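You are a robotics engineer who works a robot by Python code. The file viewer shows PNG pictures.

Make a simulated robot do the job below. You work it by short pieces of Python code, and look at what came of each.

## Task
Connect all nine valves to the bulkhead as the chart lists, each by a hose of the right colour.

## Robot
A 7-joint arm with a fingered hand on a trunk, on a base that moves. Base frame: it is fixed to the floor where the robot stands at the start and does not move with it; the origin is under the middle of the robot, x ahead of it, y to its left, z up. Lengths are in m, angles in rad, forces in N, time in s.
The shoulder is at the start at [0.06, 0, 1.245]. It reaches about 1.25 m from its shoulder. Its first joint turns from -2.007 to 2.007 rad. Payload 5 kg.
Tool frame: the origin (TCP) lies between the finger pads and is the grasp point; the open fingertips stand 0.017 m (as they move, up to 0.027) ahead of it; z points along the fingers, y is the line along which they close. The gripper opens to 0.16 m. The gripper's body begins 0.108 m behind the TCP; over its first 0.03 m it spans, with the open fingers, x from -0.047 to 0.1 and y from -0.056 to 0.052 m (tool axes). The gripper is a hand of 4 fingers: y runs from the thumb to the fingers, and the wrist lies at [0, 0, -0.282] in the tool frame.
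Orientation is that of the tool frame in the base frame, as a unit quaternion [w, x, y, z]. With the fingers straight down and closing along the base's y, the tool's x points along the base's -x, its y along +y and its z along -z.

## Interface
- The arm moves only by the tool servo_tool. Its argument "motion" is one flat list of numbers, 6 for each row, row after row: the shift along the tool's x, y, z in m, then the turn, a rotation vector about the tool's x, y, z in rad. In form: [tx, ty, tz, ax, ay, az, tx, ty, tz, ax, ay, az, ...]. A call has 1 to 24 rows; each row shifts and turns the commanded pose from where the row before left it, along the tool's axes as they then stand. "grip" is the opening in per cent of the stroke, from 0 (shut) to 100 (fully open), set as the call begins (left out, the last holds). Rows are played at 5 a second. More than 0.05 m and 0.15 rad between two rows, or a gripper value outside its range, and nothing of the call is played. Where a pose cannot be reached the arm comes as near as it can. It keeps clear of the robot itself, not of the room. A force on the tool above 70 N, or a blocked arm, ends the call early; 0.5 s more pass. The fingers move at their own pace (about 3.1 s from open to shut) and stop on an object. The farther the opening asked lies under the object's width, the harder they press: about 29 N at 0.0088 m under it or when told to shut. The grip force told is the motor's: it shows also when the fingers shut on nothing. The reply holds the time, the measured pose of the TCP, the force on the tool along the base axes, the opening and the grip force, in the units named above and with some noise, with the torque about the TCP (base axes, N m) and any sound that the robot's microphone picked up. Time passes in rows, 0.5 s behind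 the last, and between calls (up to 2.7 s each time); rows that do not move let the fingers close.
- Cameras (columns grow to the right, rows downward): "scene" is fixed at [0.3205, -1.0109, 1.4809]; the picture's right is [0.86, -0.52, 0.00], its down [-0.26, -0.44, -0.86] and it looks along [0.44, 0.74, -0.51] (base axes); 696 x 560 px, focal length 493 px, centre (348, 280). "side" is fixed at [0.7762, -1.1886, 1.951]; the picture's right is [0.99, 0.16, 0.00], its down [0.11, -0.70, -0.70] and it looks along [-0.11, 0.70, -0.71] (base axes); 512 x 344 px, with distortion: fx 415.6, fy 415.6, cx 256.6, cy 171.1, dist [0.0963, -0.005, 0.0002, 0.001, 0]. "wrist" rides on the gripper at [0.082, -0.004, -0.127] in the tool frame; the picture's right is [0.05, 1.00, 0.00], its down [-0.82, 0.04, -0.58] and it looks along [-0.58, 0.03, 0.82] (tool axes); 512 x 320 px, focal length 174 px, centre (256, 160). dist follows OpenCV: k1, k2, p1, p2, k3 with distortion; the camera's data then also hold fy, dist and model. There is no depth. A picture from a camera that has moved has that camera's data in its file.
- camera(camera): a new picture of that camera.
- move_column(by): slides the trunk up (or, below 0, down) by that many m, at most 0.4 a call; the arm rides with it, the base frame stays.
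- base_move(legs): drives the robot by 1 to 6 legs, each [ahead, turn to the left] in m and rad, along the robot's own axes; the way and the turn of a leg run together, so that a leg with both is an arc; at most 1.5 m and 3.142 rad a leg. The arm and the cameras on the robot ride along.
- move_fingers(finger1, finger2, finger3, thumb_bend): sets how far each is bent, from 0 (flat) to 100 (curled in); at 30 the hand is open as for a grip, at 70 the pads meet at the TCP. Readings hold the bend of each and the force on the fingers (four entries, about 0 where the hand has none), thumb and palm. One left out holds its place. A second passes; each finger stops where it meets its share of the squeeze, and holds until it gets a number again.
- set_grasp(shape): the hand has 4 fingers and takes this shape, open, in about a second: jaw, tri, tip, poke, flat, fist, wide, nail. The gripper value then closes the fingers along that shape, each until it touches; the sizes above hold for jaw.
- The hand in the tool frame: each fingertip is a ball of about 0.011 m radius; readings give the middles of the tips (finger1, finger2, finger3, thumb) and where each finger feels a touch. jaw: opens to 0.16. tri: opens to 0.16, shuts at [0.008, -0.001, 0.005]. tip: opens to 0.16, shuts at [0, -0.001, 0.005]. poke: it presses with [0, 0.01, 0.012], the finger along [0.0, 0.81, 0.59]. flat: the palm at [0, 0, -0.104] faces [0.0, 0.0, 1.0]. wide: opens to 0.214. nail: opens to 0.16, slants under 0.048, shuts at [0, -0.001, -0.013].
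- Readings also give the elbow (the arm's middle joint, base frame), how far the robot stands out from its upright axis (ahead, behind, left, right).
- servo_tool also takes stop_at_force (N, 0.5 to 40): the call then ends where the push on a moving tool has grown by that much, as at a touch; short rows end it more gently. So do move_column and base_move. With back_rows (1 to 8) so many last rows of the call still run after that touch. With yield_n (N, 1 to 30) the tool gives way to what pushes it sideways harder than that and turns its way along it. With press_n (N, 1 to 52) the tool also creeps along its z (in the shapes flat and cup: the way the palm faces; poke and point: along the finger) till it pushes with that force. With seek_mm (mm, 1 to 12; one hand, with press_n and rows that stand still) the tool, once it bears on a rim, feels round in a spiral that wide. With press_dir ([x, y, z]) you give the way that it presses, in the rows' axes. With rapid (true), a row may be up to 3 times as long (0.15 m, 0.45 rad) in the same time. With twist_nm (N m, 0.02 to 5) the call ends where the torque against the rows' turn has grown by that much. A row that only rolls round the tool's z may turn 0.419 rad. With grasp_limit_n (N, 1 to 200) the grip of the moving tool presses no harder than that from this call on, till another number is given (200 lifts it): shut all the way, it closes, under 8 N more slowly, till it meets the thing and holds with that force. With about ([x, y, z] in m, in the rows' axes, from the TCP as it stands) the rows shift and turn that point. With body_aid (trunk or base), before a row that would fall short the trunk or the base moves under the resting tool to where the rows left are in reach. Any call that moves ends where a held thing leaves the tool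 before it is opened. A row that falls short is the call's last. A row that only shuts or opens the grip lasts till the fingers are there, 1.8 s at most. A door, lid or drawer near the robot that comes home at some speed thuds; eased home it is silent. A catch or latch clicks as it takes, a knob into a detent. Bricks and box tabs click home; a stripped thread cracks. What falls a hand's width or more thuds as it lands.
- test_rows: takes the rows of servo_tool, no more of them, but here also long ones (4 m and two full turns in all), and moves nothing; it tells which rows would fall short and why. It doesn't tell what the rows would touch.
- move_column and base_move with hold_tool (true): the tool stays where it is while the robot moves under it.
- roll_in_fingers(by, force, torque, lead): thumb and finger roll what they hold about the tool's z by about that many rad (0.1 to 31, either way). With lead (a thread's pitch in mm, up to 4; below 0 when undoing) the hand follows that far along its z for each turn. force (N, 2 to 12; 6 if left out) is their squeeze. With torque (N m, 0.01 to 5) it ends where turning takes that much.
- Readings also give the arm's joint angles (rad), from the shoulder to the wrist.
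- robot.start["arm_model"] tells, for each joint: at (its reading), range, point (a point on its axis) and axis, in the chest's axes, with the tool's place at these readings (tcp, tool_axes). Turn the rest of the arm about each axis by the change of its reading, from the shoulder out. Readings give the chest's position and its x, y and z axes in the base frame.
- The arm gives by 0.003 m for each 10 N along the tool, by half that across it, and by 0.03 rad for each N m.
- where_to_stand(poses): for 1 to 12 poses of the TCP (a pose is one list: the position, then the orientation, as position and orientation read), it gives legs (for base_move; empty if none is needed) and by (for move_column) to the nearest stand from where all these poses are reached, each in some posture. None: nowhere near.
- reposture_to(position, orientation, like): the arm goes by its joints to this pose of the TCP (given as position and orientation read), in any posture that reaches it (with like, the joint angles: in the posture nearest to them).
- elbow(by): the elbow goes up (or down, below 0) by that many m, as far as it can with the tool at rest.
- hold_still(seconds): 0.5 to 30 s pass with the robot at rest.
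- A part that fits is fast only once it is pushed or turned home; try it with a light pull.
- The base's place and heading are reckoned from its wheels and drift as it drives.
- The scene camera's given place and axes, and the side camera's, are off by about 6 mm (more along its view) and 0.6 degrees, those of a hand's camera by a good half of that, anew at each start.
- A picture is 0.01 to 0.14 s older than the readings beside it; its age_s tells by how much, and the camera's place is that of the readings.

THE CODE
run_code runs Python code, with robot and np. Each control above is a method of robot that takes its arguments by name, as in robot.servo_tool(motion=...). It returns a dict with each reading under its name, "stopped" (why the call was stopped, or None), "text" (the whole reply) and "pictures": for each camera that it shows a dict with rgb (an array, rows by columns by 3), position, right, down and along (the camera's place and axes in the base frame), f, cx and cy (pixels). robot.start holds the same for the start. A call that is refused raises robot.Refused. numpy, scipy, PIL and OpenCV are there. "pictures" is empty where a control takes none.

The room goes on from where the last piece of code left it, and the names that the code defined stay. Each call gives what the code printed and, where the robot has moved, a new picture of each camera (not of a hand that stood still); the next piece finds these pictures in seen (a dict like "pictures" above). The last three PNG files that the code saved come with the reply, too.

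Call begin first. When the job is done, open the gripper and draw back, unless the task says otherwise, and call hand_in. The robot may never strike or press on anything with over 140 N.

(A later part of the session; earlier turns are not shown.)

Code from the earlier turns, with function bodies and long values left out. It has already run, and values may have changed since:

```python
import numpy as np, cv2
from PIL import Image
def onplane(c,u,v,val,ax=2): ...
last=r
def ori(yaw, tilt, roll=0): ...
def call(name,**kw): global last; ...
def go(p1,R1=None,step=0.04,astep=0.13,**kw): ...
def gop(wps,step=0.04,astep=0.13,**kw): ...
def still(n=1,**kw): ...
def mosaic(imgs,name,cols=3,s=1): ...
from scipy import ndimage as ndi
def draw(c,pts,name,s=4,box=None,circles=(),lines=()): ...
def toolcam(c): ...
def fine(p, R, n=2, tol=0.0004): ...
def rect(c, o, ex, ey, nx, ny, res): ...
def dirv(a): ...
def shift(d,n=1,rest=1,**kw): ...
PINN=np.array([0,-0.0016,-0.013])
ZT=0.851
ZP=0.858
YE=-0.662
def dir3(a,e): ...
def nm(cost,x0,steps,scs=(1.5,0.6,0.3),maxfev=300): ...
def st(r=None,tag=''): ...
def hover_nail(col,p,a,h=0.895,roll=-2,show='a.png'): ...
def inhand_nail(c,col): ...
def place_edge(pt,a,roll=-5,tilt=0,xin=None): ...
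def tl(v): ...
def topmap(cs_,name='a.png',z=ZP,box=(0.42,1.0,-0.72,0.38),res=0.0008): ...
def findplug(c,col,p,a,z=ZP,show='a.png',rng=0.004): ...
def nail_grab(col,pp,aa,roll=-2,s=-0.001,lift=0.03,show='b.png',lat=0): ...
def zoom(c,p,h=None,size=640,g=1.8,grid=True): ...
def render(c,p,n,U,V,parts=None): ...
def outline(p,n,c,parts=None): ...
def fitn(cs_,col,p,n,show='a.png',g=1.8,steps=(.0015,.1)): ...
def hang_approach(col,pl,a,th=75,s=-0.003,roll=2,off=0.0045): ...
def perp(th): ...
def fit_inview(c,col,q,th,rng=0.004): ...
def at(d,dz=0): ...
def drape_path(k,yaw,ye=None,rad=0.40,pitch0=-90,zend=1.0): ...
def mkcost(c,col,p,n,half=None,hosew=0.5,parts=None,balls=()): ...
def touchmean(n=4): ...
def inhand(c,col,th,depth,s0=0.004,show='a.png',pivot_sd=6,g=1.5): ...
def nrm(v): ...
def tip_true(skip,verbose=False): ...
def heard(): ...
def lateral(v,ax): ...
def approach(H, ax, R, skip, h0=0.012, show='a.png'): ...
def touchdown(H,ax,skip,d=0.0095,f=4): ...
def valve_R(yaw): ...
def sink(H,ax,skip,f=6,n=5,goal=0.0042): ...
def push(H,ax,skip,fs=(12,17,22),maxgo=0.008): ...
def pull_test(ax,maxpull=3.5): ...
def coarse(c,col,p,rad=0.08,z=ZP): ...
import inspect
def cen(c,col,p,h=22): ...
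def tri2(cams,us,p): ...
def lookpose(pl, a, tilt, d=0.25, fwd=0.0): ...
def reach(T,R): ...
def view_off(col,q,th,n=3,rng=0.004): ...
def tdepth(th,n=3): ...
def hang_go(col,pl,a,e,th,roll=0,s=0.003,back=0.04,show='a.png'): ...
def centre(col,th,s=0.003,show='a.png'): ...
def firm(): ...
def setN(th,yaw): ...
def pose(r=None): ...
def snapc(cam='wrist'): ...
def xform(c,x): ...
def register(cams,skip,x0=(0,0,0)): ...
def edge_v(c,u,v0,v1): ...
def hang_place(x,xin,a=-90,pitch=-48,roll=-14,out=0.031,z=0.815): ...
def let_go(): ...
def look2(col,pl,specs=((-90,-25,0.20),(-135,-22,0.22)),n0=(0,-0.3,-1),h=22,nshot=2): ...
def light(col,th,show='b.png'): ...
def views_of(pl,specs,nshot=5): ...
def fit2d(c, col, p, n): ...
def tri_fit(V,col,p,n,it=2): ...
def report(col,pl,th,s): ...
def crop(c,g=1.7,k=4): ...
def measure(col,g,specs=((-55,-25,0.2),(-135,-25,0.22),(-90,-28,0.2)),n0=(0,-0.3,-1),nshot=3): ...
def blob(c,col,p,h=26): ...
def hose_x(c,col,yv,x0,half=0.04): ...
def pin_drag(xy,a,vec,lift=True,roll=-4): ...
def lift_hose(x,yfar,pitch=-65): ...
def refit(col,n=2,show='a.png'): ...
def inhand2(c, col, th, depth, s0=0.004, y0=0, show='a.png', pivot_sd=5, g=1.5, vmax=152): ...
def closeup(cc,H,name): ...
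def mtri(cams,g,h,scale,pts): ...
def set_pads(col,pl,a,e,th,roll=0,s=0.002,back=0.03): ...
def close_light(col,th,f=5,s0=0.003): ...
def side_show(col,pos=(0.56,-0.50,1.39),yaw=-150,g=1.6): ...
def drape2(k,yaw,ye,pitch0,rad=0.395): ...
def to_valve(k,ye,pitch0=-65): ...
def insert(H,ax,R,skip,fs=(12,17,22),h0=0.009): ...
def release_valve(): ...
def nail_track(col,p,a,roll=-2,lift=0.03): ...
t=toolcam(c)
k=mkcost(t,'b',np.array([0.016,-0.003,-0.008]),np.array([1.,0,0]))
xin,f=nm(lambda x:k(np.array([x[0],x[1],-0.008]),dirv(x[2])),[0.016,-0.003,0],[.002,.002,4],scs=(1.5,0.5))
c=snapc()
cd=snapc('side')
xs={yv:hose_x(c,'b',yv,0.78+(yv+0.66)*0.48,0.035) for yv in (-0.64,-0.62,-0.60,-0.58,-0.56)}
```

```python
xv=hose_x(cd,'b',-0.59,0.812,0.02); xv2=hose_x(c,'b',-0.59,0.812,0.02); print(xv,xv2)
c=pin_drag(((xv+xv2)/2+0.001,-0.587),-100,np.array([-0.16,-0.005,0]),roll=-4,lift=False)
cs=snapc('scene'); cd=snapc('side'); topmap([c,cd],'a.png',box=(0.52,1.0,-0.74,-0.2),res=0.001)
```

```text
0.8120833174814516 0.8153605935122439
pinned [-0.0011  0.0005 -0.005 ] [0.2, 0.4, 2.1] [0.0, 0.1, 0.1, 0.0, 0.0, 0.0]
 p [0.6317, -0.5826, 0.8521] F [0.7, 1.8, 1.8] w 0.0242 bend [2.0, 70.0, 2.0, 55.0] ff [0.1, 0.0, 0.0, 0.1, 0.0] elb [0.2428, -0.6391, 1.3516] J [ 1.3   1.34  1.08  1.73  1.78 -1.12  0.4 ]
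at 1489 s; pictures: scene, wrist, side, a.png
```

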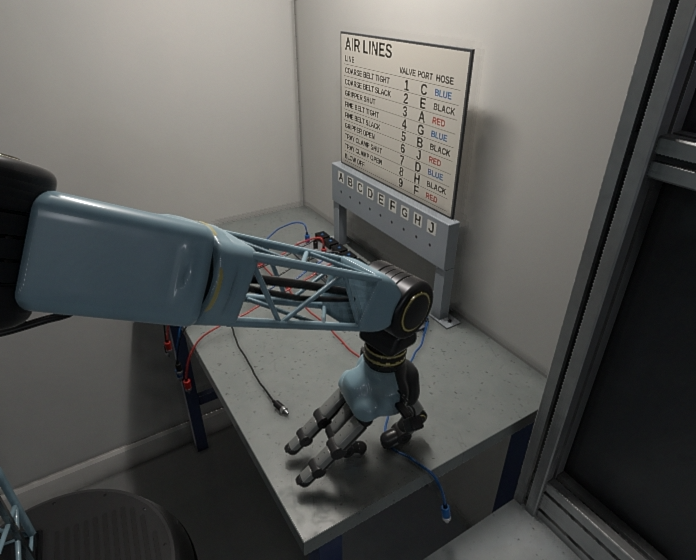

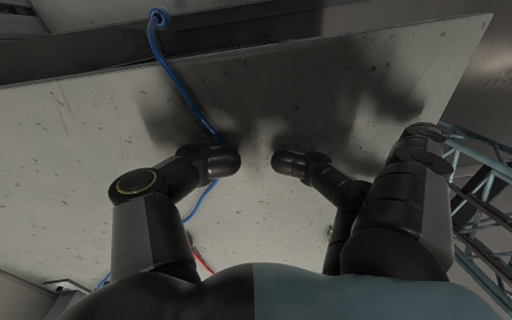

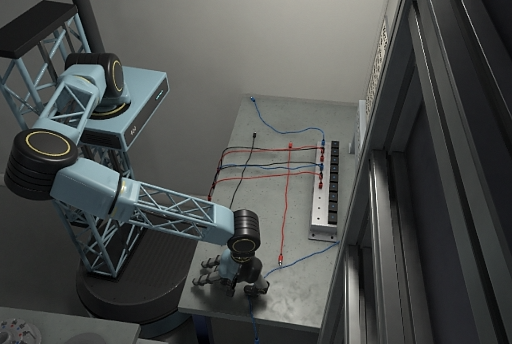

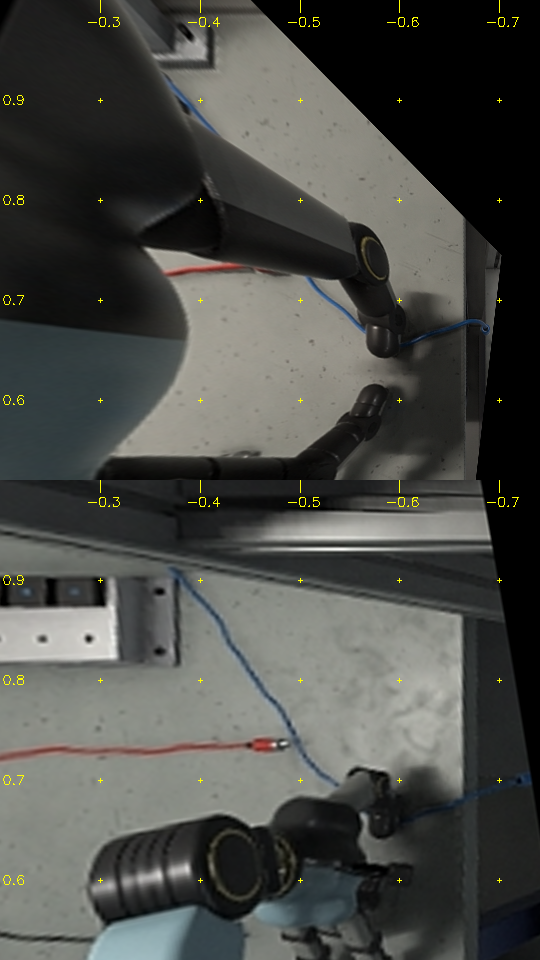

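```python
shift([0.0,0.055,0],n=9,rest=2,press_n=3); st()
c=snapc(); cs=snapc('scene'); cd=snapc('side')
Image.fromarray(cs['rgb'][380:560,330:520]).resize((950,900),Image.BICUBIC).save('a.png')
g0=np.array([0.67,-0.672,0.83]); g=tri2([cs,cd],[cen(cs,'b',g0,14),cen(cd,'b',g0,9)],g0); print('fixed cams',g)
```

```text
p [0.6316, -0.5288, 0.8521] F [-0.13, -1.43, 3.48] w 0.0244 bend [2.0, 70.0, 2.0, 54.0] ff [0.1, 0.1, 0.1, 0.0, 0.1] elb [0.2642, -0.6352, 1.3615] J [ 1.26  1.31  1.07  1.82  1.76 -1.09  0.52] 
fixed cams [ 0.6653 -0.6879  0.8325]
at 1492 s; pictures: scene, wrist, side, a.png
```

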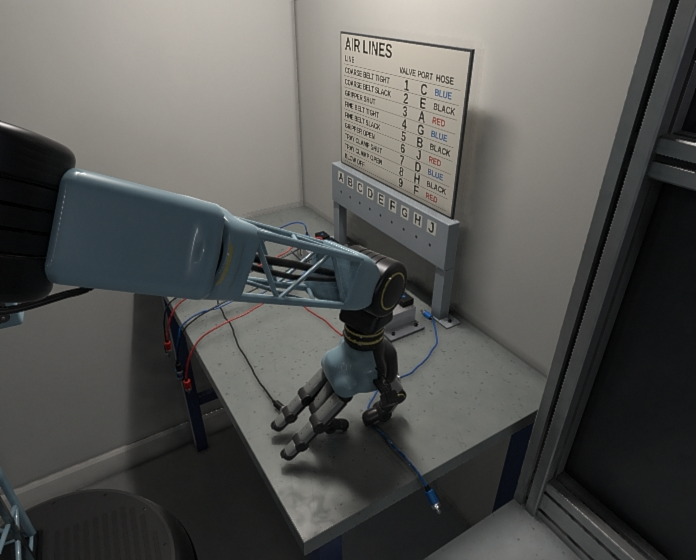

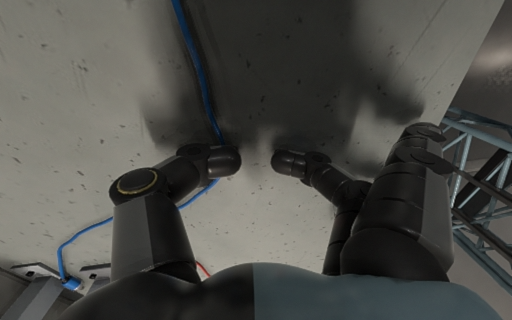

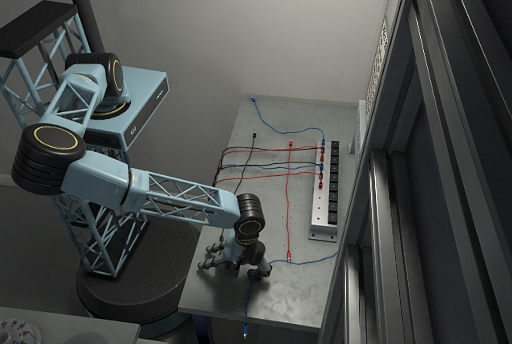

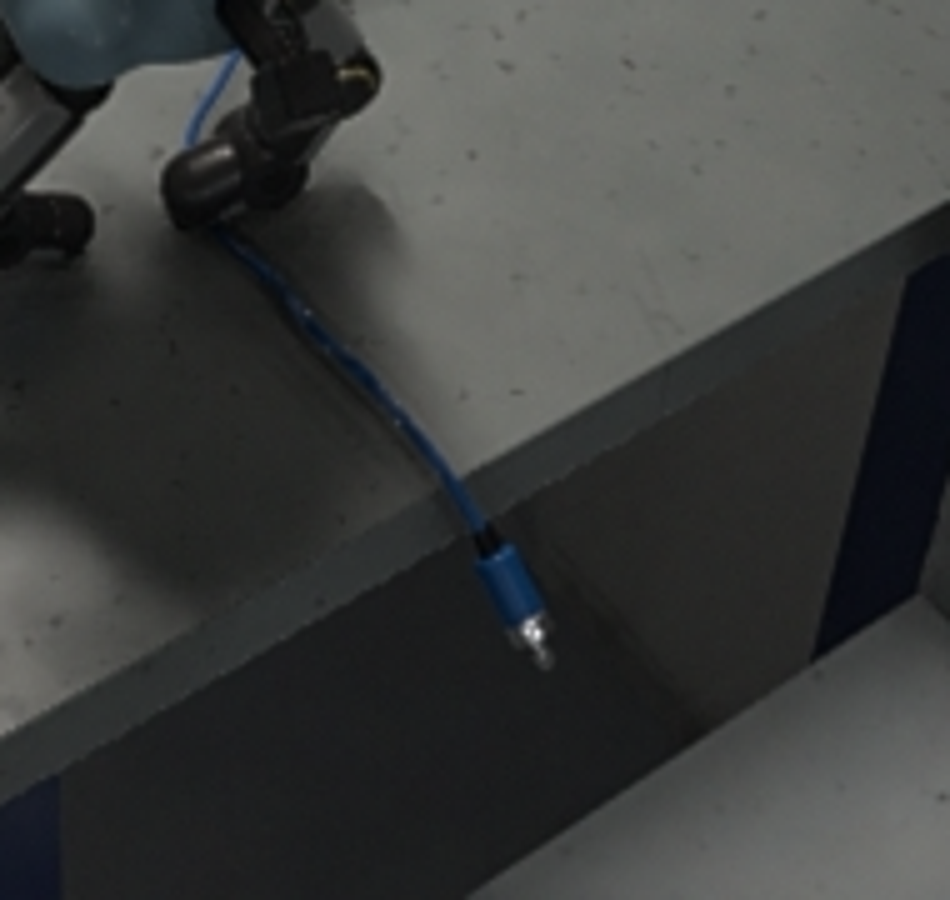

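```python
shift([0.0,0.010,0],n=3,rest=2,press_n=3); shift([0,0,0.02],n=4,rest=0); shift([0,-0.02,0.04],n=2,rest=0)
call('set_grasp',shape='tip'); still(3,grip=17)
cs=snapc('scene'); cd=snapc('side')
g0=np.array([0.665,-0.684,0.84]); g=tri2([cs,cd],[cen(cs,'b',g0,14),cen(cd,'b',g0,9)],g0); print('fixed cams',g)
go(np.array([0.66,-0.66,0.92]),ori(-70,-15),step=0.04)
p_,n_,V=measure('b',g,specs=((-60,-20,0.2),(-125,-20,0.2),(-90,-15,0.19)),n0=dir3(-88,-30),nshot=1)
```

```text
fixed cams [ 0.6625 -0.683   0.8428]
view -60 -20 d 0.20 err [-0.0005  0.0014 -0.0006]
view -125 -20 d 0.20 err [-0.0003  0.     -0.0004]
view -90 -15 d 0.19 err [-0.0004 -0.0019  0.0011]
   sd [0. 0.]
   sd [0. 0.]
   sd [0. 0.]
tri [ 0.6729 -0.7418  0.9208] res [0.0469 0.0368 0.0109]
   sd [0. 0.]
   sd [0. 0.]
   sd [0. 0.]
tri [ 0.6758 -0.762   0.8938] res [0.0055 0.0043 0.0091]
[ 0.6758 -0.762   0.8938] [ 0.1891 -0.566   0.8024] az -71.5 el 53.4
at 1508 s; pictures: scene, wrist, side, a.png
```

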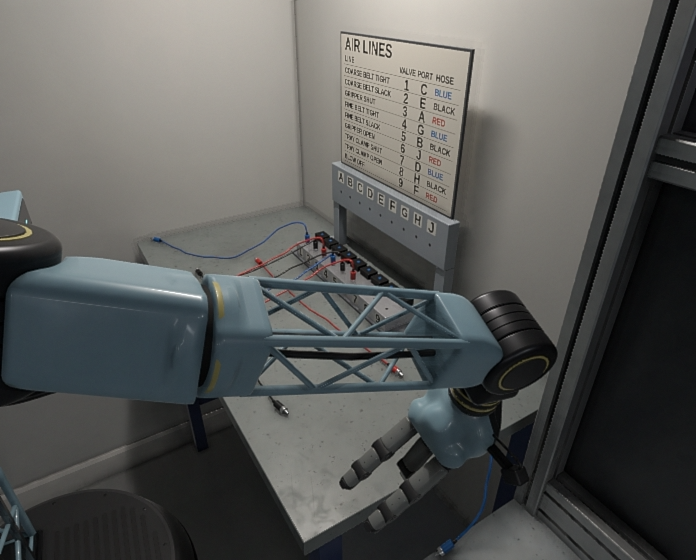

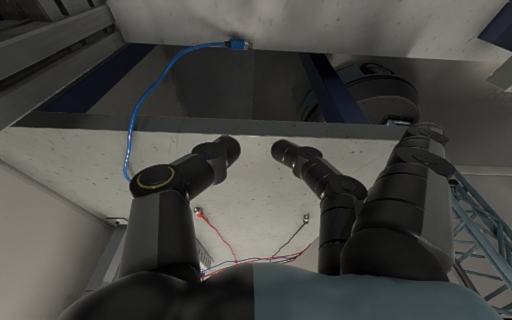

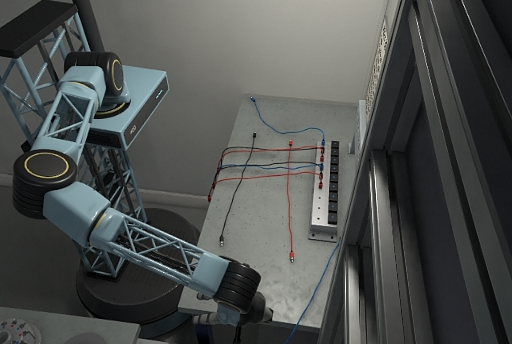

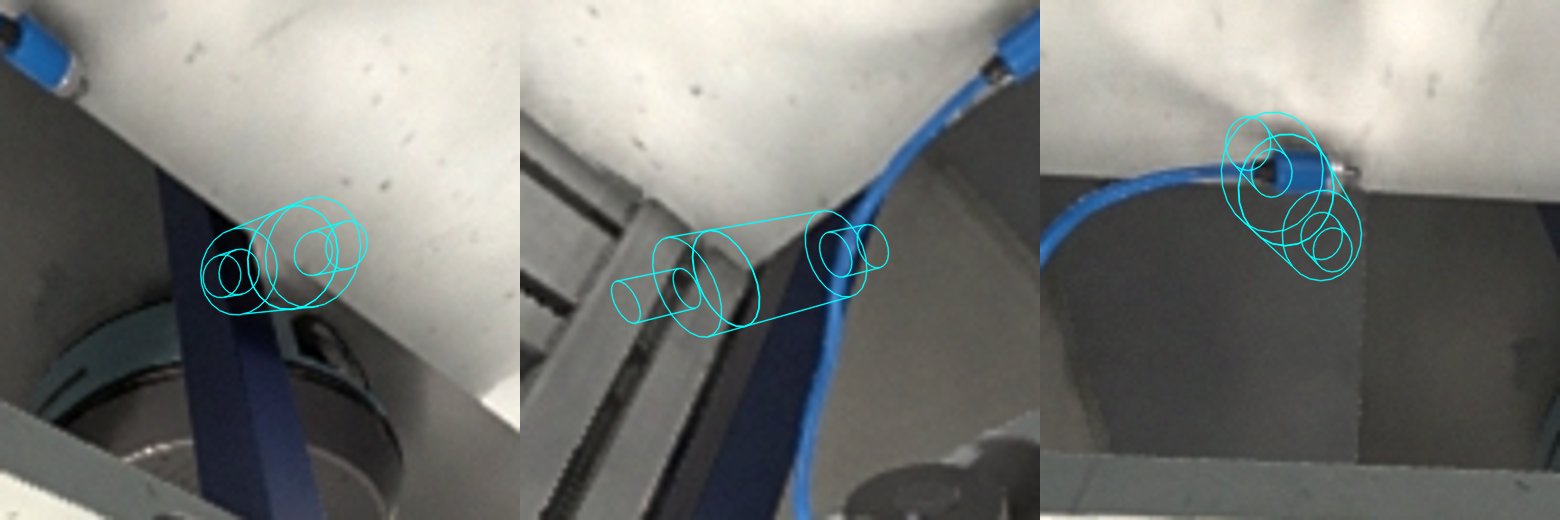

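```python
p0,R0=pose(); go(p0+[0,0,0.03],R0,step=0.04); call('set_grasp',shape='nail')
go(np.array([0.79,-0.57,0.905]),ori(-105,0,-4),step=0.04,grip=15); still(1)
c=snapc()
xs={yv:hose_x(c,'b',yv,0.79+(yv+0.66)*0.42,0.04) for yv in (-0.62,-0.60,-0.58,-0.56)}; print(xs,last['gripper_width'])
c0=c; yv=-0.58; xv=xs[yv]
R=ori(-105,0,-4); T=np.array([xv,yv,ZT+0.004])-R@np.array([0.0006,-0.028,0.0])
go(T+[0,0,0.008],R,step=0.025); fine(T+[0,0,0.003],R,n=1,tol=0.001)
for i in range(4):
    still(4,press_n=3.5)
    if last['ft_force'][2]>2: break
st(); c=snapc(); cd=snapc('side'); topmap([c0,cd],'a.png',box=(0.62,1.0,-0.74,-0.2),res=0.0008)
```

```text
{-0.62: 0.8234631882710914, -0.6: 0.8326384660044825, -0.58: 0.8406866609462159, -0.56: 0.8439339930052249} 0.0287
 p [0.8174, -0.5689, 0.8526] F [0.33, -0.1, 1.46] w 0.025 bend [3.0, 69.0, 2.0, 54.0] ff [0.1, 0.0, 0.1, 0.1, 0.1] elb [0.407, -0.5749, 1.3051] J [ 0.94  1.43  1.06  1.23  1.92 -1.22  0.35]
at 1517 s; pictures: scene, wrist, side, a.png
```

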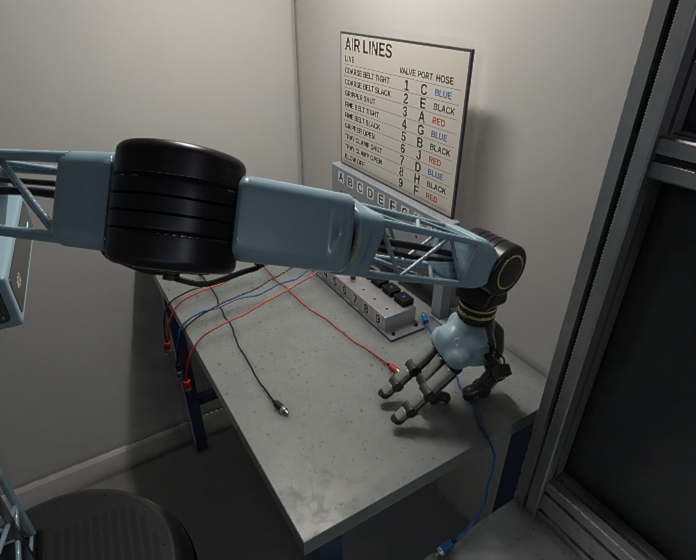

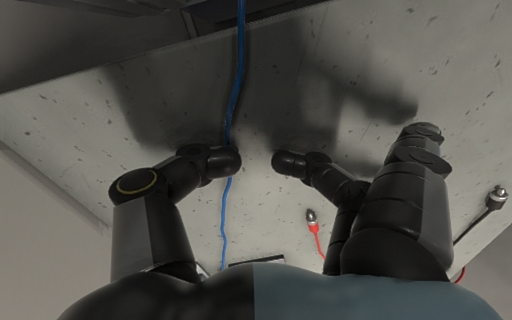

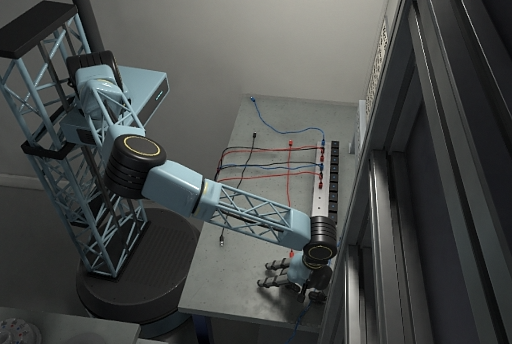

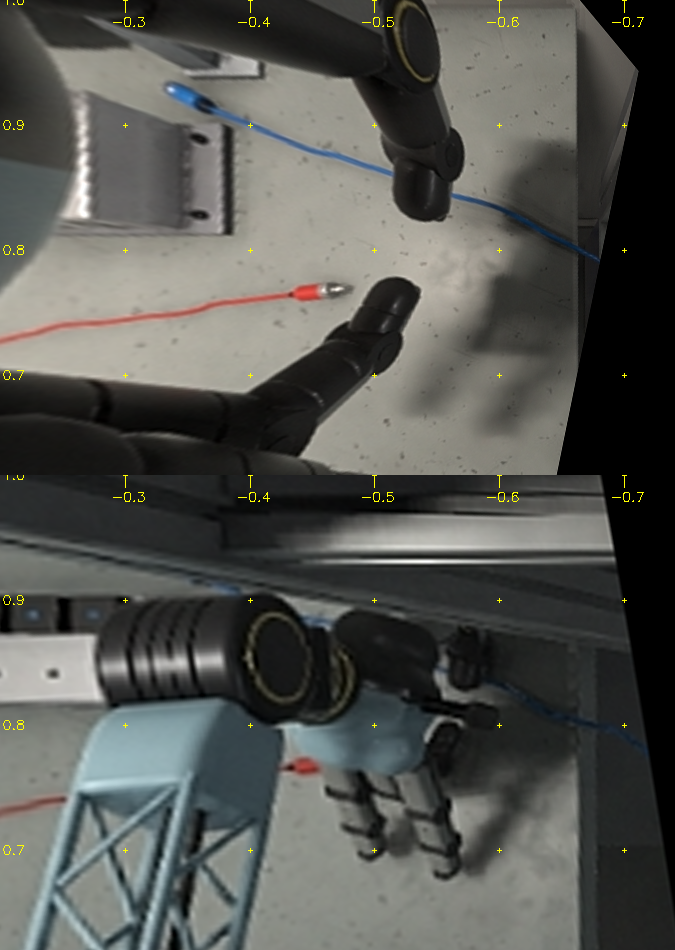

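```python
shift([-0.19,0.012,0],n=24,rest=0,press_n=4.5); st(); c1=snapc('scene')
shift([-0.004,0.10,0],n=14,rest=1,press_n=5); st(); c2=snapc('scene')
mosaic([k['rgb'][280:560,260:560] for k in (c1,c2)],'a.png',cols=2,s=2.4)
```

```text
p [0.6291, -0.5569, 0.8529] F [1.2, 0.6, 3.3] w 0.025 bend [3.0, 69.0, 2.0, 54.0] ff [0.1, 0.1, 0.1, 0.0, 0.1] elb [0.262, -0.6264, 1.3849] J [ 1.26  1.26  1.01  1.78  1.84 -1.03  0.52] 
 p [0.6228, -0.4587, 0.852] F [1.4, -2.9, 5.3] w 0.025 bend [3.0, 69.0, 2.0, 54.0] ff [0.1, 0.0, 0.1, 0.1, 0.0] elb [0.295, -0.611, 1.4067] J [ 1.18  1.22  1.    1.94  1.79 -0.97  0.76]
at 1526 s; pictures: scene, wrist, side, a.png
```

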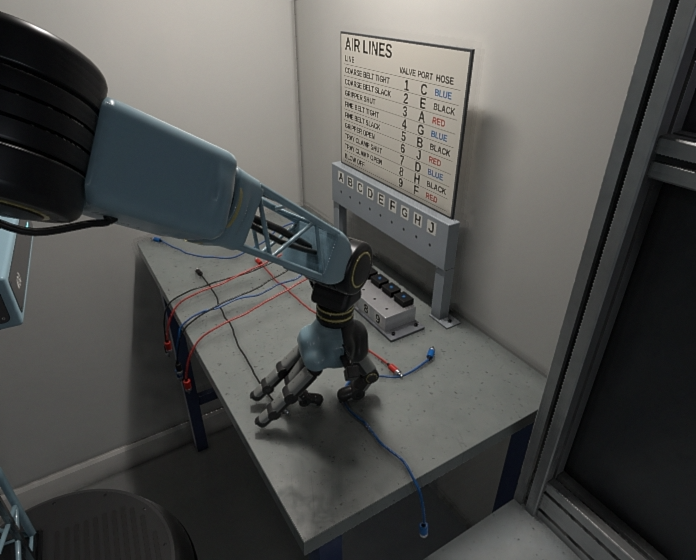

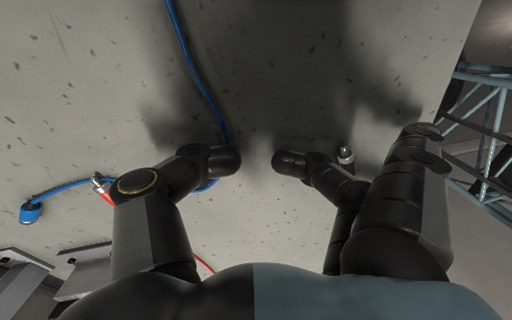

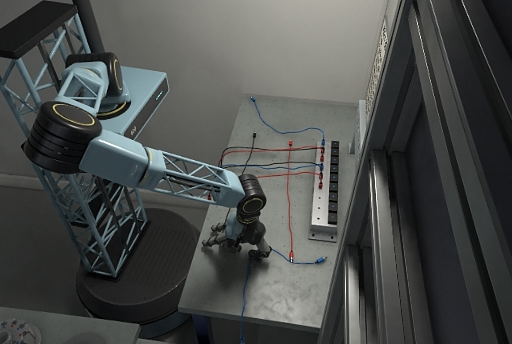

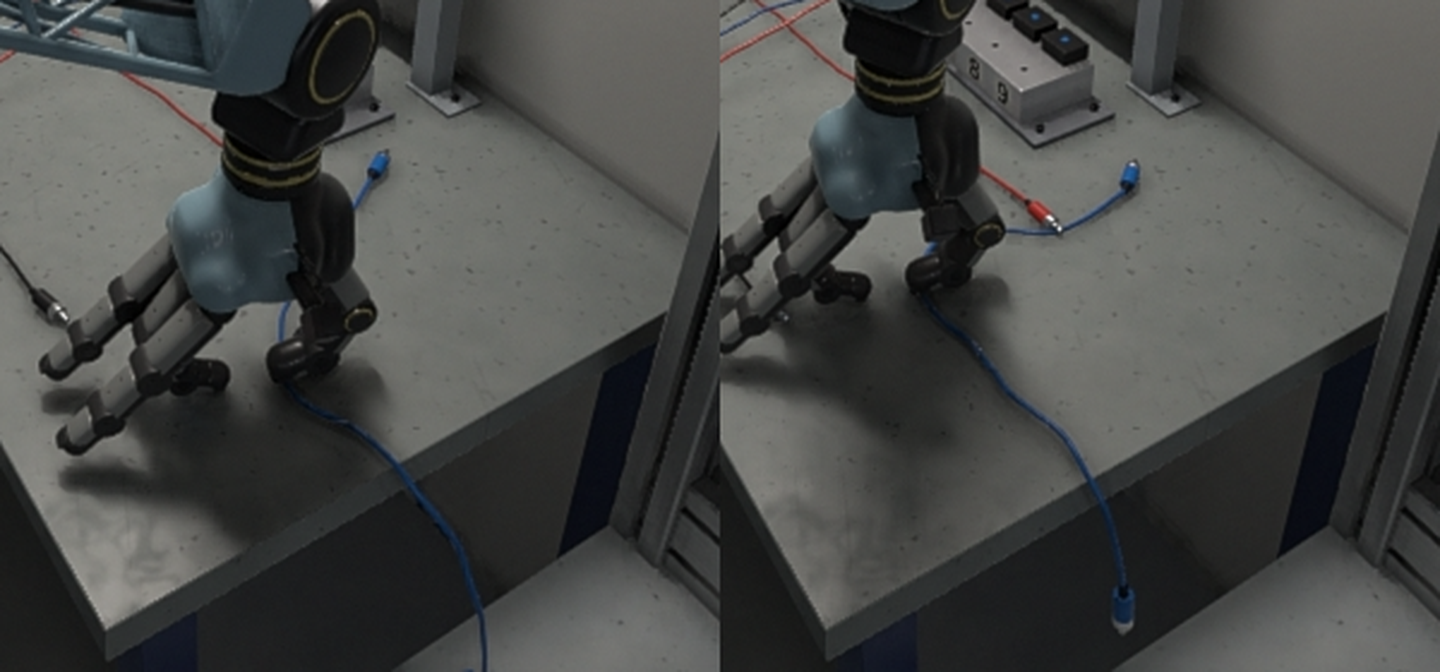

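```python
shift([0.0,0.085,0],n=12,rest=0,press_n=5.5); c1=snapc('scene')
shift([0.0,0.065,0],n=12,rest=1,press_n=6); st(); c2=snapc('scene')
mosaic([k['rgb'][280:560,260:560] for k in (c1,c2)],'a.png',cols=2,s=2.4)
```

```text
p [0.6202, -0.3085, 0.8521] F [1.9, -3.2, 6.7] w 0.0253 bend [3.0, 69.0, 2.0, 54.0] ff [0.0, 0.0, 0.0, 0.1, 0.0] elb [0.373, -0.5621, 1.4205] J [ 0.99  1.18  0.99  2.1   1.73 -0.92  1.1 ]
at 1536 s; pictures: scene, wrist, side, a.png
```

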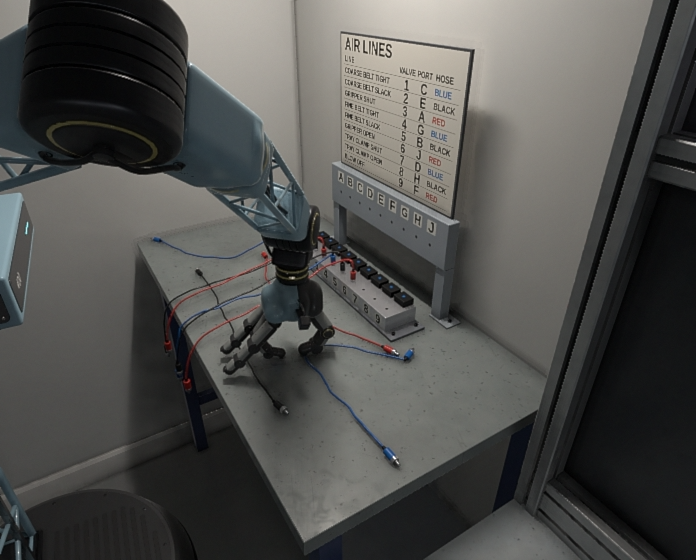

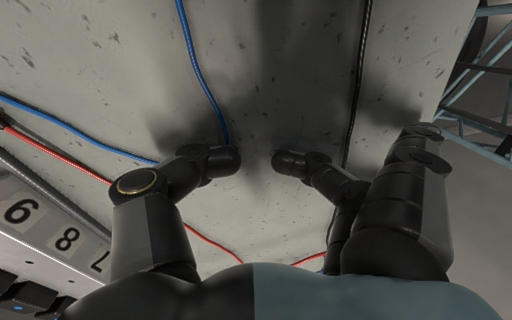

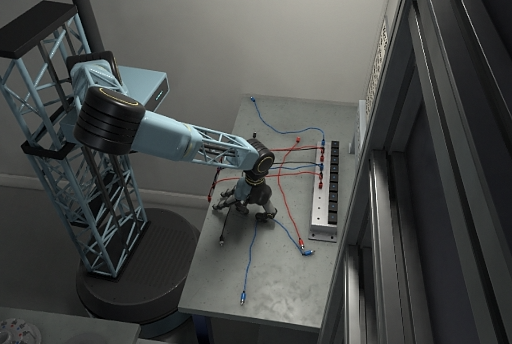

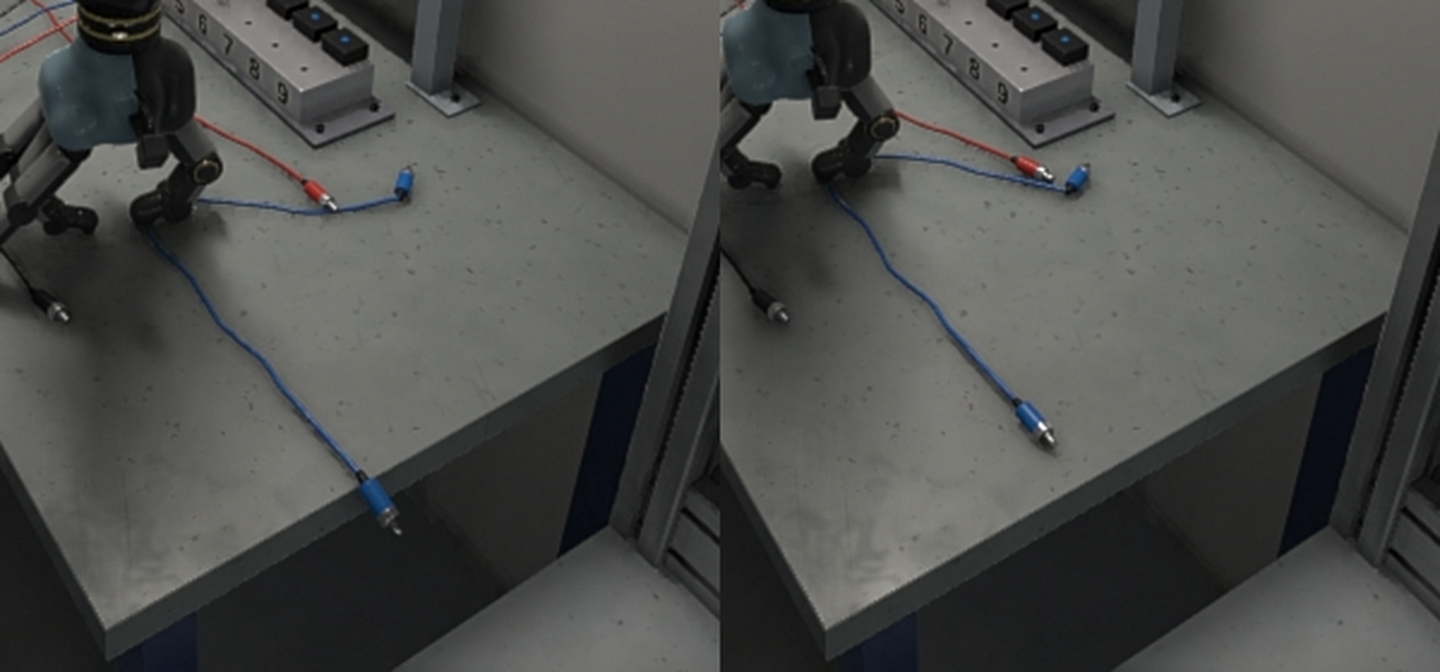

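```python
shift([0.0,0.02,0],n=4,rest=0,press_n=4); shift([0,0,0.015],n=4,rest=0); shift([0,0,0.05],n=2,rest=0)
cs=snapc('scene'); p=coarse(cs,'b',(0.645,-0.59),rad=0.06); print(p)
go(np.array([p[0],p[1]+0.01,0.93]),ori(-90,0,-2),step=0.045); c=snapc(); p=coarse(c,'b',p,rad=0.05); print(p)
pp,aa=hover_nail('b',p,-90)
if np.linalg.norm(pp-p)<0.006:
    c=nail_grab('b',pp,aa); xin=inhand_nail(c,'b'); print(xin)
```

```text
[ 0.6431 -0.5949  0.858 ]
[ 0.6431 -0.5949  0.858 ]
plug [ 0.6367 -0.5901  0.858 ] -85.29652085346989 109.62947675859922
at 1544 s; pictures: scene, wrist, side, a.png
```

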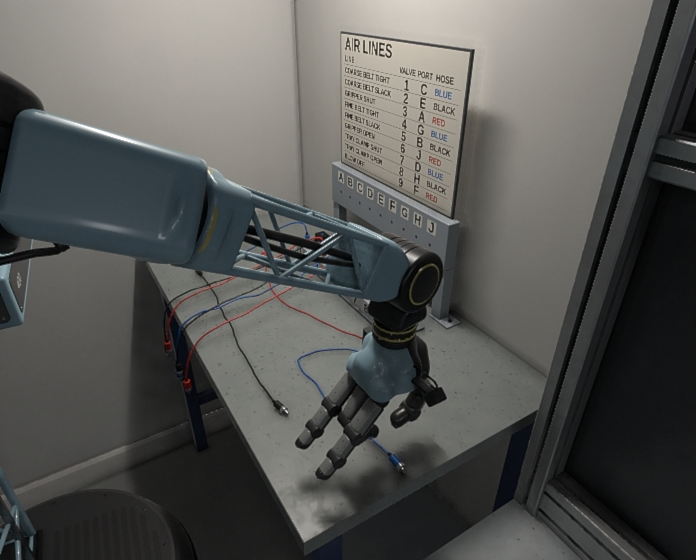

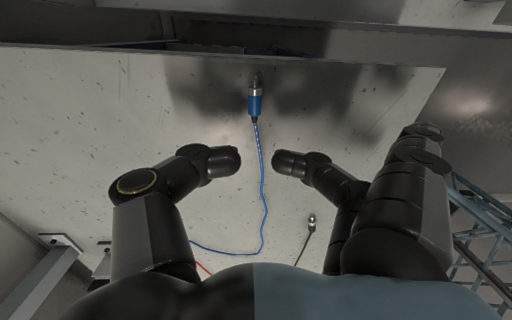

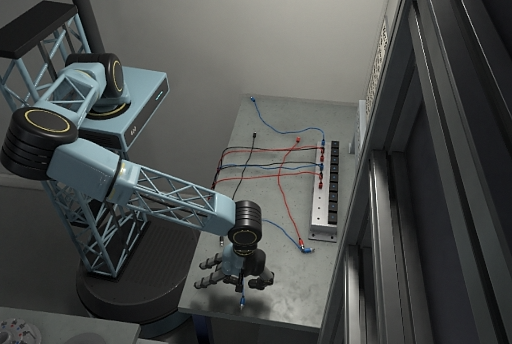

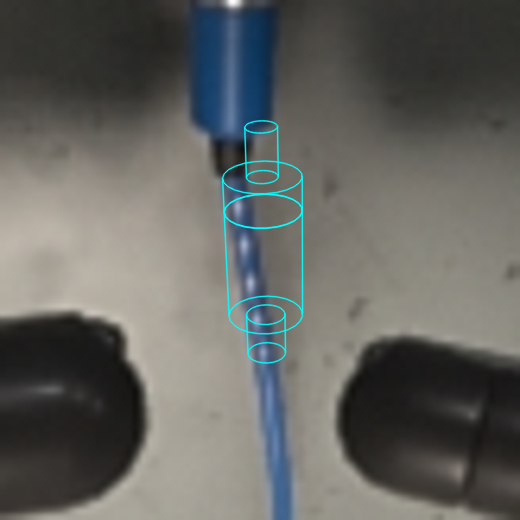

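```python
def blobpos(c,col,p,rad=0.05,z=ZP):
    res=0.001; n_=int(2*rad/res); im,Pts=rect(c,[p[0],p[1],z],[1,0,0],[0,1,0],n_,n_,res)
    f=im.astype(float); w=((f[...,2]-f[...,0]) if col=='b' else (f[...,0]-f[...,2]))/(f.sum(2)+20)
    m=(w>0.5*np.percentile(w,99.3)).astype(np.uint8); m=cv2.morphologyEx(m,cv2.MORPH_OPEN,cv2.getStructuringElement(cv2.MORPH_ELLIPSE,(9,9)))
    lab,k=ndi.label(m); cands=[Pts[lab==i+1].mean(0) for i in range(k) if 90<(lab==i+1).sum()<900]
    return min(cands,key=lambda q:np.linalg.norm(q[:2]-np.array(p[:2]))) if cands else None
def nail_track(col,p,a,roll=-2,lift=0.03):
    R=ori(a,0,roll); Tof=lambda p:np.array([p[0],p[1],ZT+0.0125])-R@PINN
    go(Tof(p)+[0,0,0.02],R,step=0.015); still(1); t1=last['t']; c1=snapc(); still(3); t2=last['t']; c2=snapc()
    p1=blobpos(c1,col,p); p2=blobpos(c2,col,p); print('p',p1,p2,t1,t2)
    if p1 is None or p2 is None: return None
    v=(p2-p1)/(t2-t1); v[2]=0
    if np.linalg.norm(v)<0.0008: v=v*0
    tgt=p2+np.clip(v*3.0,-0.015,0.015)+0.001*dirv(a); print('v',v)
    go(Tof(tgt)+[0,0,0.003],R,step=0.009)
    for i in range(3):
        still(3,press_n=3)
        if last['ft_force'][2]>1.8: break
    print('closing at',last['t'],pose()[0]-Tof(tgt))
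    still(4,grip=0,grasp_limit_n=5,press_n=3)
    shift([0,0,lift],n=int(np.ceil(lift/0.008)),rest=1); still(3,grasp_limit_n=8); st(tag='up')
    c=snapc(); draw(c,[],'b.png',4,(170,90,350,210)); return c
c=snapc(); p=blobpos(c,'b',(0.642,-0.625)); print(p)
pp,aa,f=findplug(c,'b',p,-88); print(pp,aa,f)
c=nail_track('b',pp,aa); xin=inhand_nail(c,'b'); print(xin)
```

```text
None
Traceback (most recent call last):
  File "code165", line 24, in <module>
    pp,aa,f=findplug(c,'b',p,-88); print(pp,aa,f)
            ~~~~~~~~^^^^^^^^^^^^^
  File "code53", line 22, in findplug
    k=mkcost(c,col,np.array([p[0],p[1],z]),dirv(a)); cost=lambda x:k(np.array([x[0],x[1],z]),dirv(x[2]))
                             ~^^^
TypeError: 'NoneType' object is not subscriptable
at 1544 s; pictures: none, as the robot has not moved
```

```python
im,Pts=rect(c,[0.642,-0.625,ZP],[1,0,0],[0,1,0],100,100,0.001)
f=im.astype(float); w=(f[...,2]-f[...,0])/(f.sum(2)+20); print(np.percentile(w,[50,95,99,99.3,100]))
m=(w>0.5*np.percentile(w,99.3)).astype(np.uint8)
mosaic([im,np.dstack([m*255]*3)],'a.png',cols=2,s=5)
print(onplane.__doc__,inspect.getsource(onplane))
```

```text
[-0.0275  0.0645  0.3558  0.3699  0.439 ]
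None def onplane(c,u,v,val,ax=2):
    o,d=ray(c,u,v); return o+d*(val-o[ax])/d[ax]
at 1544 s; pictures: a.png
```

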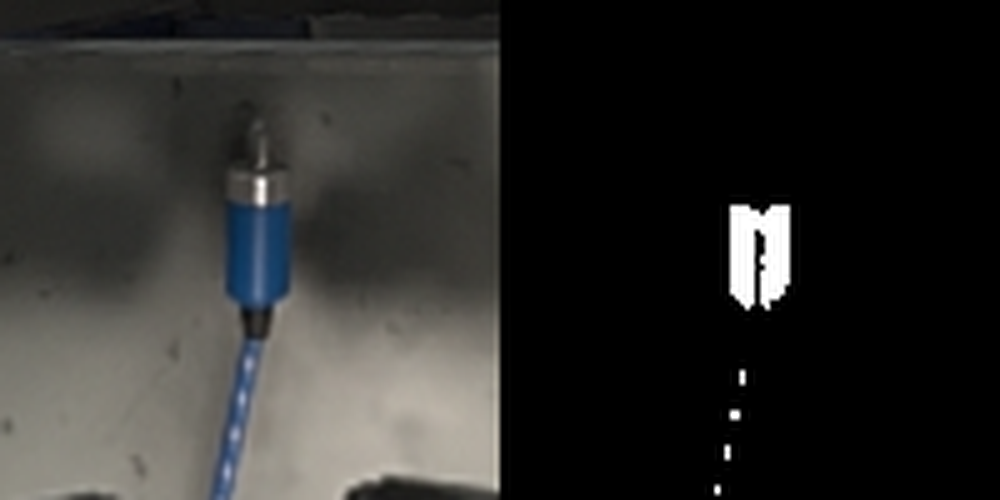

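```python
def blobpos(c,col,p,rad=0.05,z=ZP):
    res=0.001; n_=int(2*rad/res); im,Pts=rect(c,[p[0],p[1],z],[1,0,0],[0,1,0],n_,n_,res)
    f=im.astype(float); w=((f[...,2]-f[...,0]) if col=='b' else (f[...,0]-f[...,2]))/(f.sum(2)+20)
    m=(w>0.4*np.percentile(w,99.3)).astype(np.uint8); m=cv2.morphologyEx(m,cv2.MORPH_CLOSE,np.ones((5,5),np.uint8))
    m=cv2.morphologyEx(m,cv2.MORPH_OPEN,cv2.getStructuringElement(cv2.MORPH_ELLIPSE,(9,9)))
    lab,k=ndi.label(m); cands=[Pts[lab==i+1].mean(0) for i in range(k) if 90<(lab==i+1).sum()<900]
    return min(cands,key=lambda q:np.linalg.norm(q[:2]-np.array(p[:2]))) if cands else None
c=snapc(); p=blobpos(c,'b',(0.642,-0.625)); print(p)
pp,aa,f=findplug(c,'b',p,-90); print(pp,aa,f)
c=nail_track('b',pp,aa); xin=inhand_nail(c,'b'); print(xin)
```

```text
[ 0.6435 -0.6239  0.858 ]
[ 0.6436 -0.6255  0.858 ] -85.29102158911262 -198.58822885580864
p [ 0.6425 -0.6306  0.858 ] [ 0.6426 -0.6357  0.858 ] 1544.9 1545.7
v [ 0.0001 -0.0064  0.    ]
closing at 1549.2 [-0.0021 -0.0007 -0.0021]
up p [0.6429, -0.6477, 0.8772] F [-0.32, -0.07, -0.04] w 0.0 bend [2.0, 75.0, 2.0, 85.0] ff [0.0, 0.0, 0.0, 0.1, 0.0] elb [0.245, -0.6347, 1.3748] J [ 1.3   1.28  1.04  1.62  1.87 -1.09 -0.01] stopped in row 3: the held thing left the tool; the commanded pose is now the measured one
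   >> stopped in row 3: the held thing left the tool; the commanded pose is now the measured one
[-0.0691  0.0132  8.4444]
at 1555 s; pictures: scene, wrist, side, a.png, b.png
```

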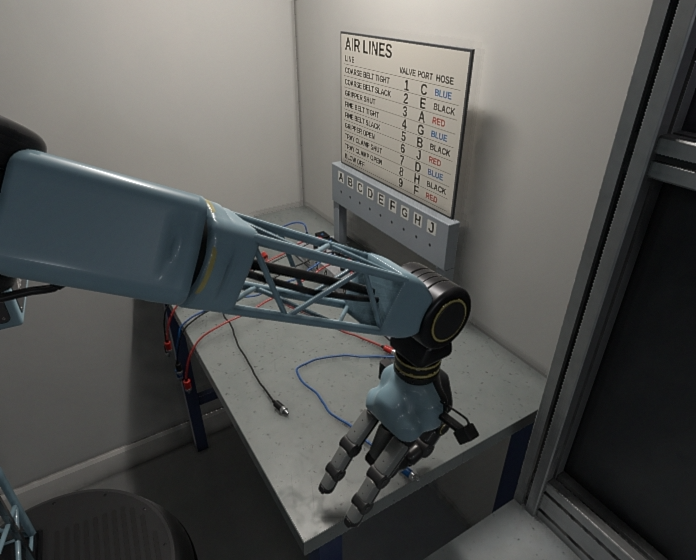

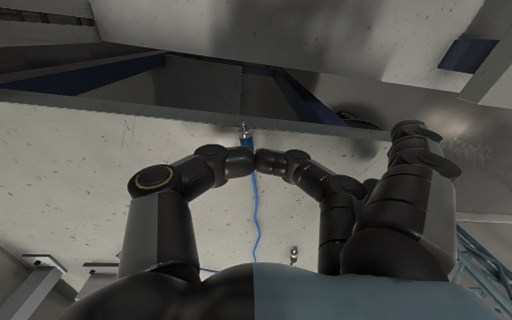

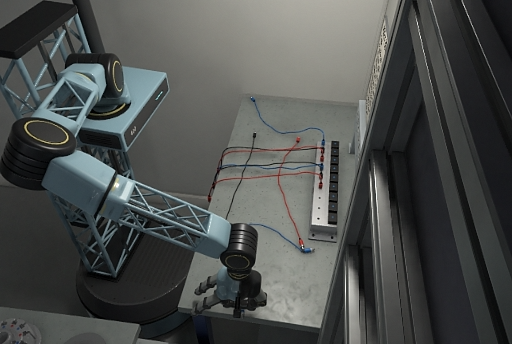

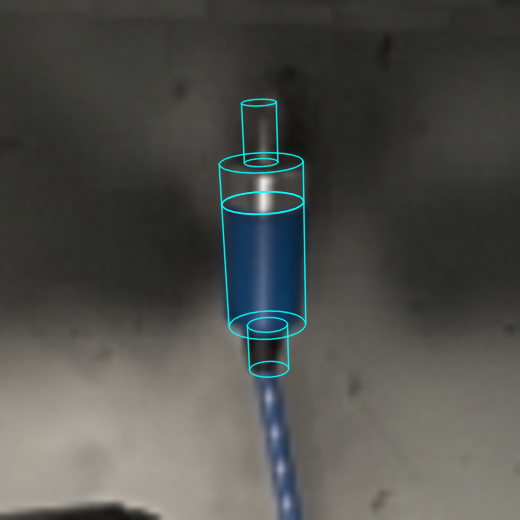

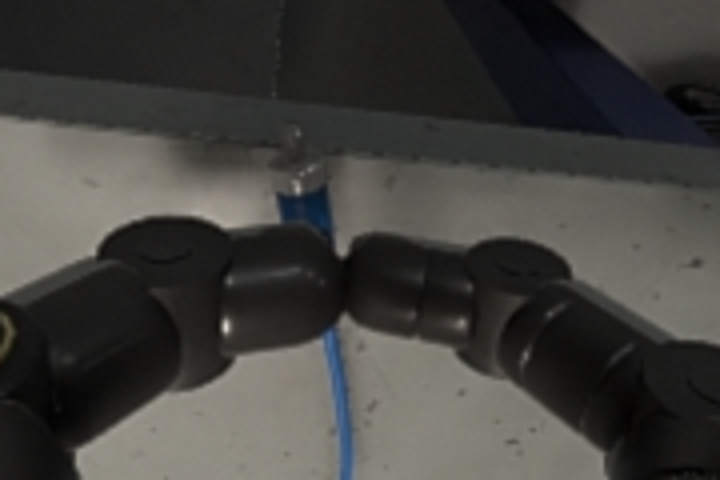

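```python
go(np.array([0.61,-0.55,0.895]),ori(-84,0,-4),step=0.04,grip=15); still(1); c=snapc()
xs={yv:hose_x(c,'b',yv,0.632,0.03) for yv in (-0.60,-0.58,-0.56,-0.54)}; print(xs,last['gripper_width'],blobpos(c,'b',(0.65,-0.65)))
c0=c; yv=-0.57; xv=(xs[-0.58]+xs[-0.56])/2
c=pin_drag((xv,yv),-84,np.array([0.012,0.13,0]),roll=-4,lift=False)
cs=snapc('scene'); cd=snapc('side'); topmap([cs,cd],'a.png',box=(0.48,0.95,-0.72,-0.1),res=0.0009)
```

```text
{-0.6: 0.6335902310856206, -0.58: 0.628241322919428, -0.56: 0.6244584978723965, -0.54: 0.6226744032299323} 0.0236 [ 0.6452 -0.6459  0.858 ]
pinned [ 0.0005  0.001  -0.0042] [0.6, -0.2, 2.4] [0.0, 0.0, 0.1, 0.1, 0.1, 0.1]
 p [0.6128, -0.44, 0.8533] F [-0.1, -0.5, 2.9] w 0.0247 bend [2.0, 70.0, 2.0, 54.0] ff [0.1, 0.0, 0.0, 0.1, 0.0] elb [0.3027, -0.5996, 1.4132] J [ 1.16  1.2   0.98  1.99  1.76 -0.97  0.45]
at 1566 s; pictures: scene, wrist, side, a.png
```

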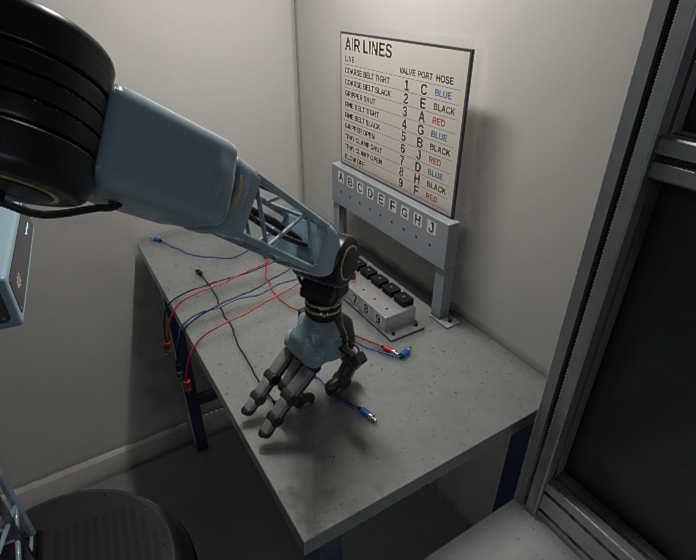

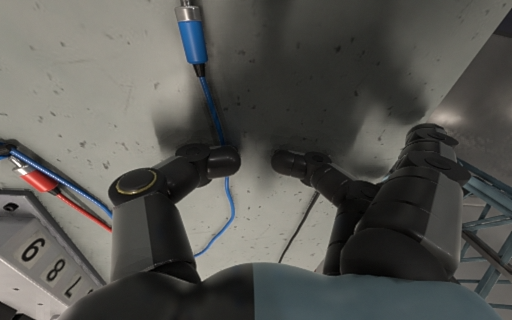

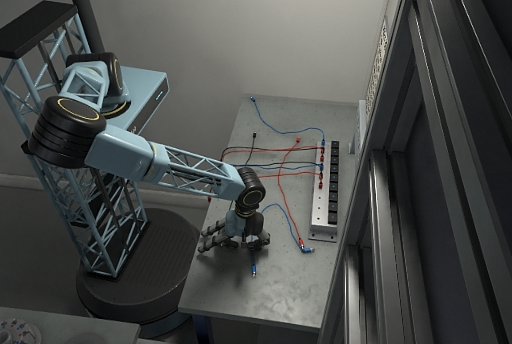

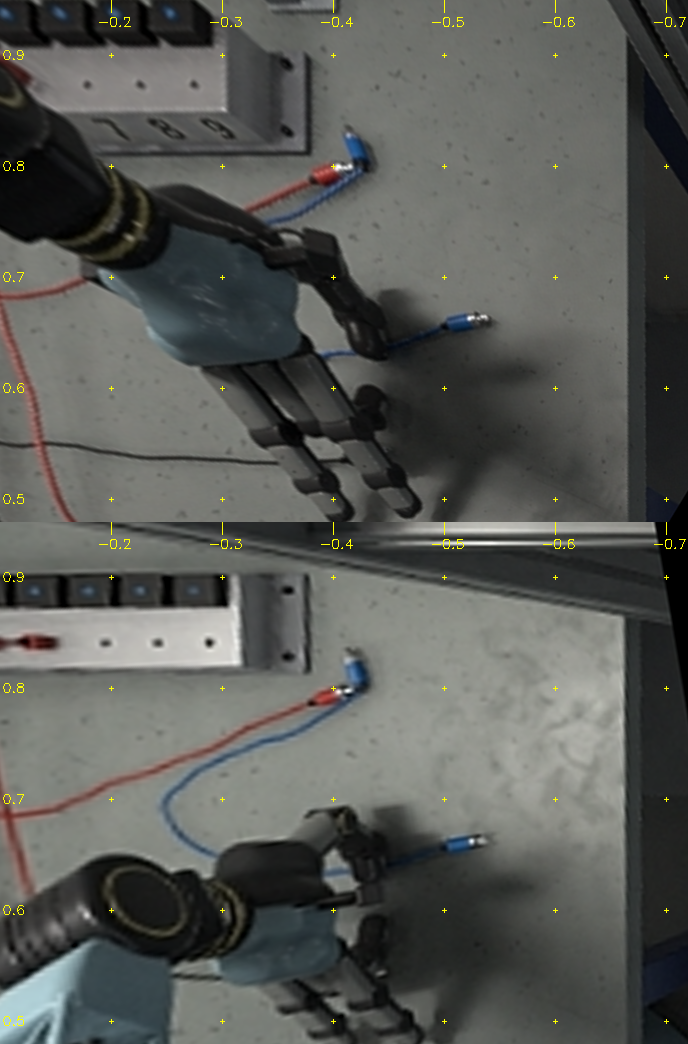

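```python
def nail_track(col,p,a,roll=-2,lift=0.03):
    R=ori(a,0,roll); Tof=lambda p:np.array([p[0],p[1],ZT+0.0125])-R@PINN; ax=dirv(a)
    go(Tof(p)+[0,0,0.016],R,step=0.015); t1=last['t']; c1=snapc(); still(2); t2=last['t']; c2=snapc()
    p1=blobpos(c1,col,p); p2=blobpos(c2,col,p); print('p',p1,p2,t1,t2)
    if p1 is None or p2 is None: return None
    v=(p2-p1)/(t2-t1); v[2]=0
    if np.linalg.norm(v)<0.001: v=v*0
    tgt=p2+v*3.2+0.001*ax
    go(Tof(tgt)+[0,0,0.0015],R,step=0.008); still(3,press_n=3); t3=last['t']; c3=snapc(); p3=blobpos(c3,col,tgt)
    if p3 is not None:
        v=(p3-p2)/(t3-t2); tgt=p3+v*1.3+0.001*ax; e=((Tof(tgt)-pose()[0])@ax); print('v',v,'p3',p3,'axial correction %.4f'%e,last['ft_force'])
        shift(ax*np.clip(e,-0.02,0.02),n=2,rest=0,press_n=3)
    still(4,grip=0,grasp_limit_n=5,press_n=3)
    shift([0,0,lift],n=int(np.ceil(lift/0.008)),rest=1); still(3,grasp_limit_n=8); st(tag='up')
    c=snapc(); draw(c,[],'b.png',4,(170,90,350,210)); return c
c=snapc(); pp,aa,f=findplug(c,'b',(0.66,-0.513),-80); print(pp,aa,f)
shift([0,0,0.02],n=3,rest=0)
c=nail_track('b',pp+0.004*dirv(aa),aa); xin=inhand_nail(c,'b'); print(xin)
```

```text
[ 0.659  -0.5183  0.858 ] -77.0121013168931 -823.6988871859821
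p [ 0.658  -0.5154  0.858 ] [ 0.658  -0.5154  0.858 ] 1568.7 1569.2
v [-0.0005  0.0013  0.    ] p3 [ 0.6572 -0.513   0.858 ] axial correction -0.0029 [0.6, -0.4, 2.1]
up p [0.6575, -0.5093, 0.8771] F [-0.1, 0.04, -0.06] w 0.0059 bend [26.0, 74.0, 25.0, 59.0] ff [0.0, 6.0, 0.0, 0.1, 6.2] elb [0.2915, -0.6095, 1.4069] J [ 1.19  1.22  1.03  1.83  1.84 -1.02  0.13] 
[ 0.0062 -0.0024 -2.4543]
at 1576 s; pictures: scene, wrist, side, a.png, b.png
```

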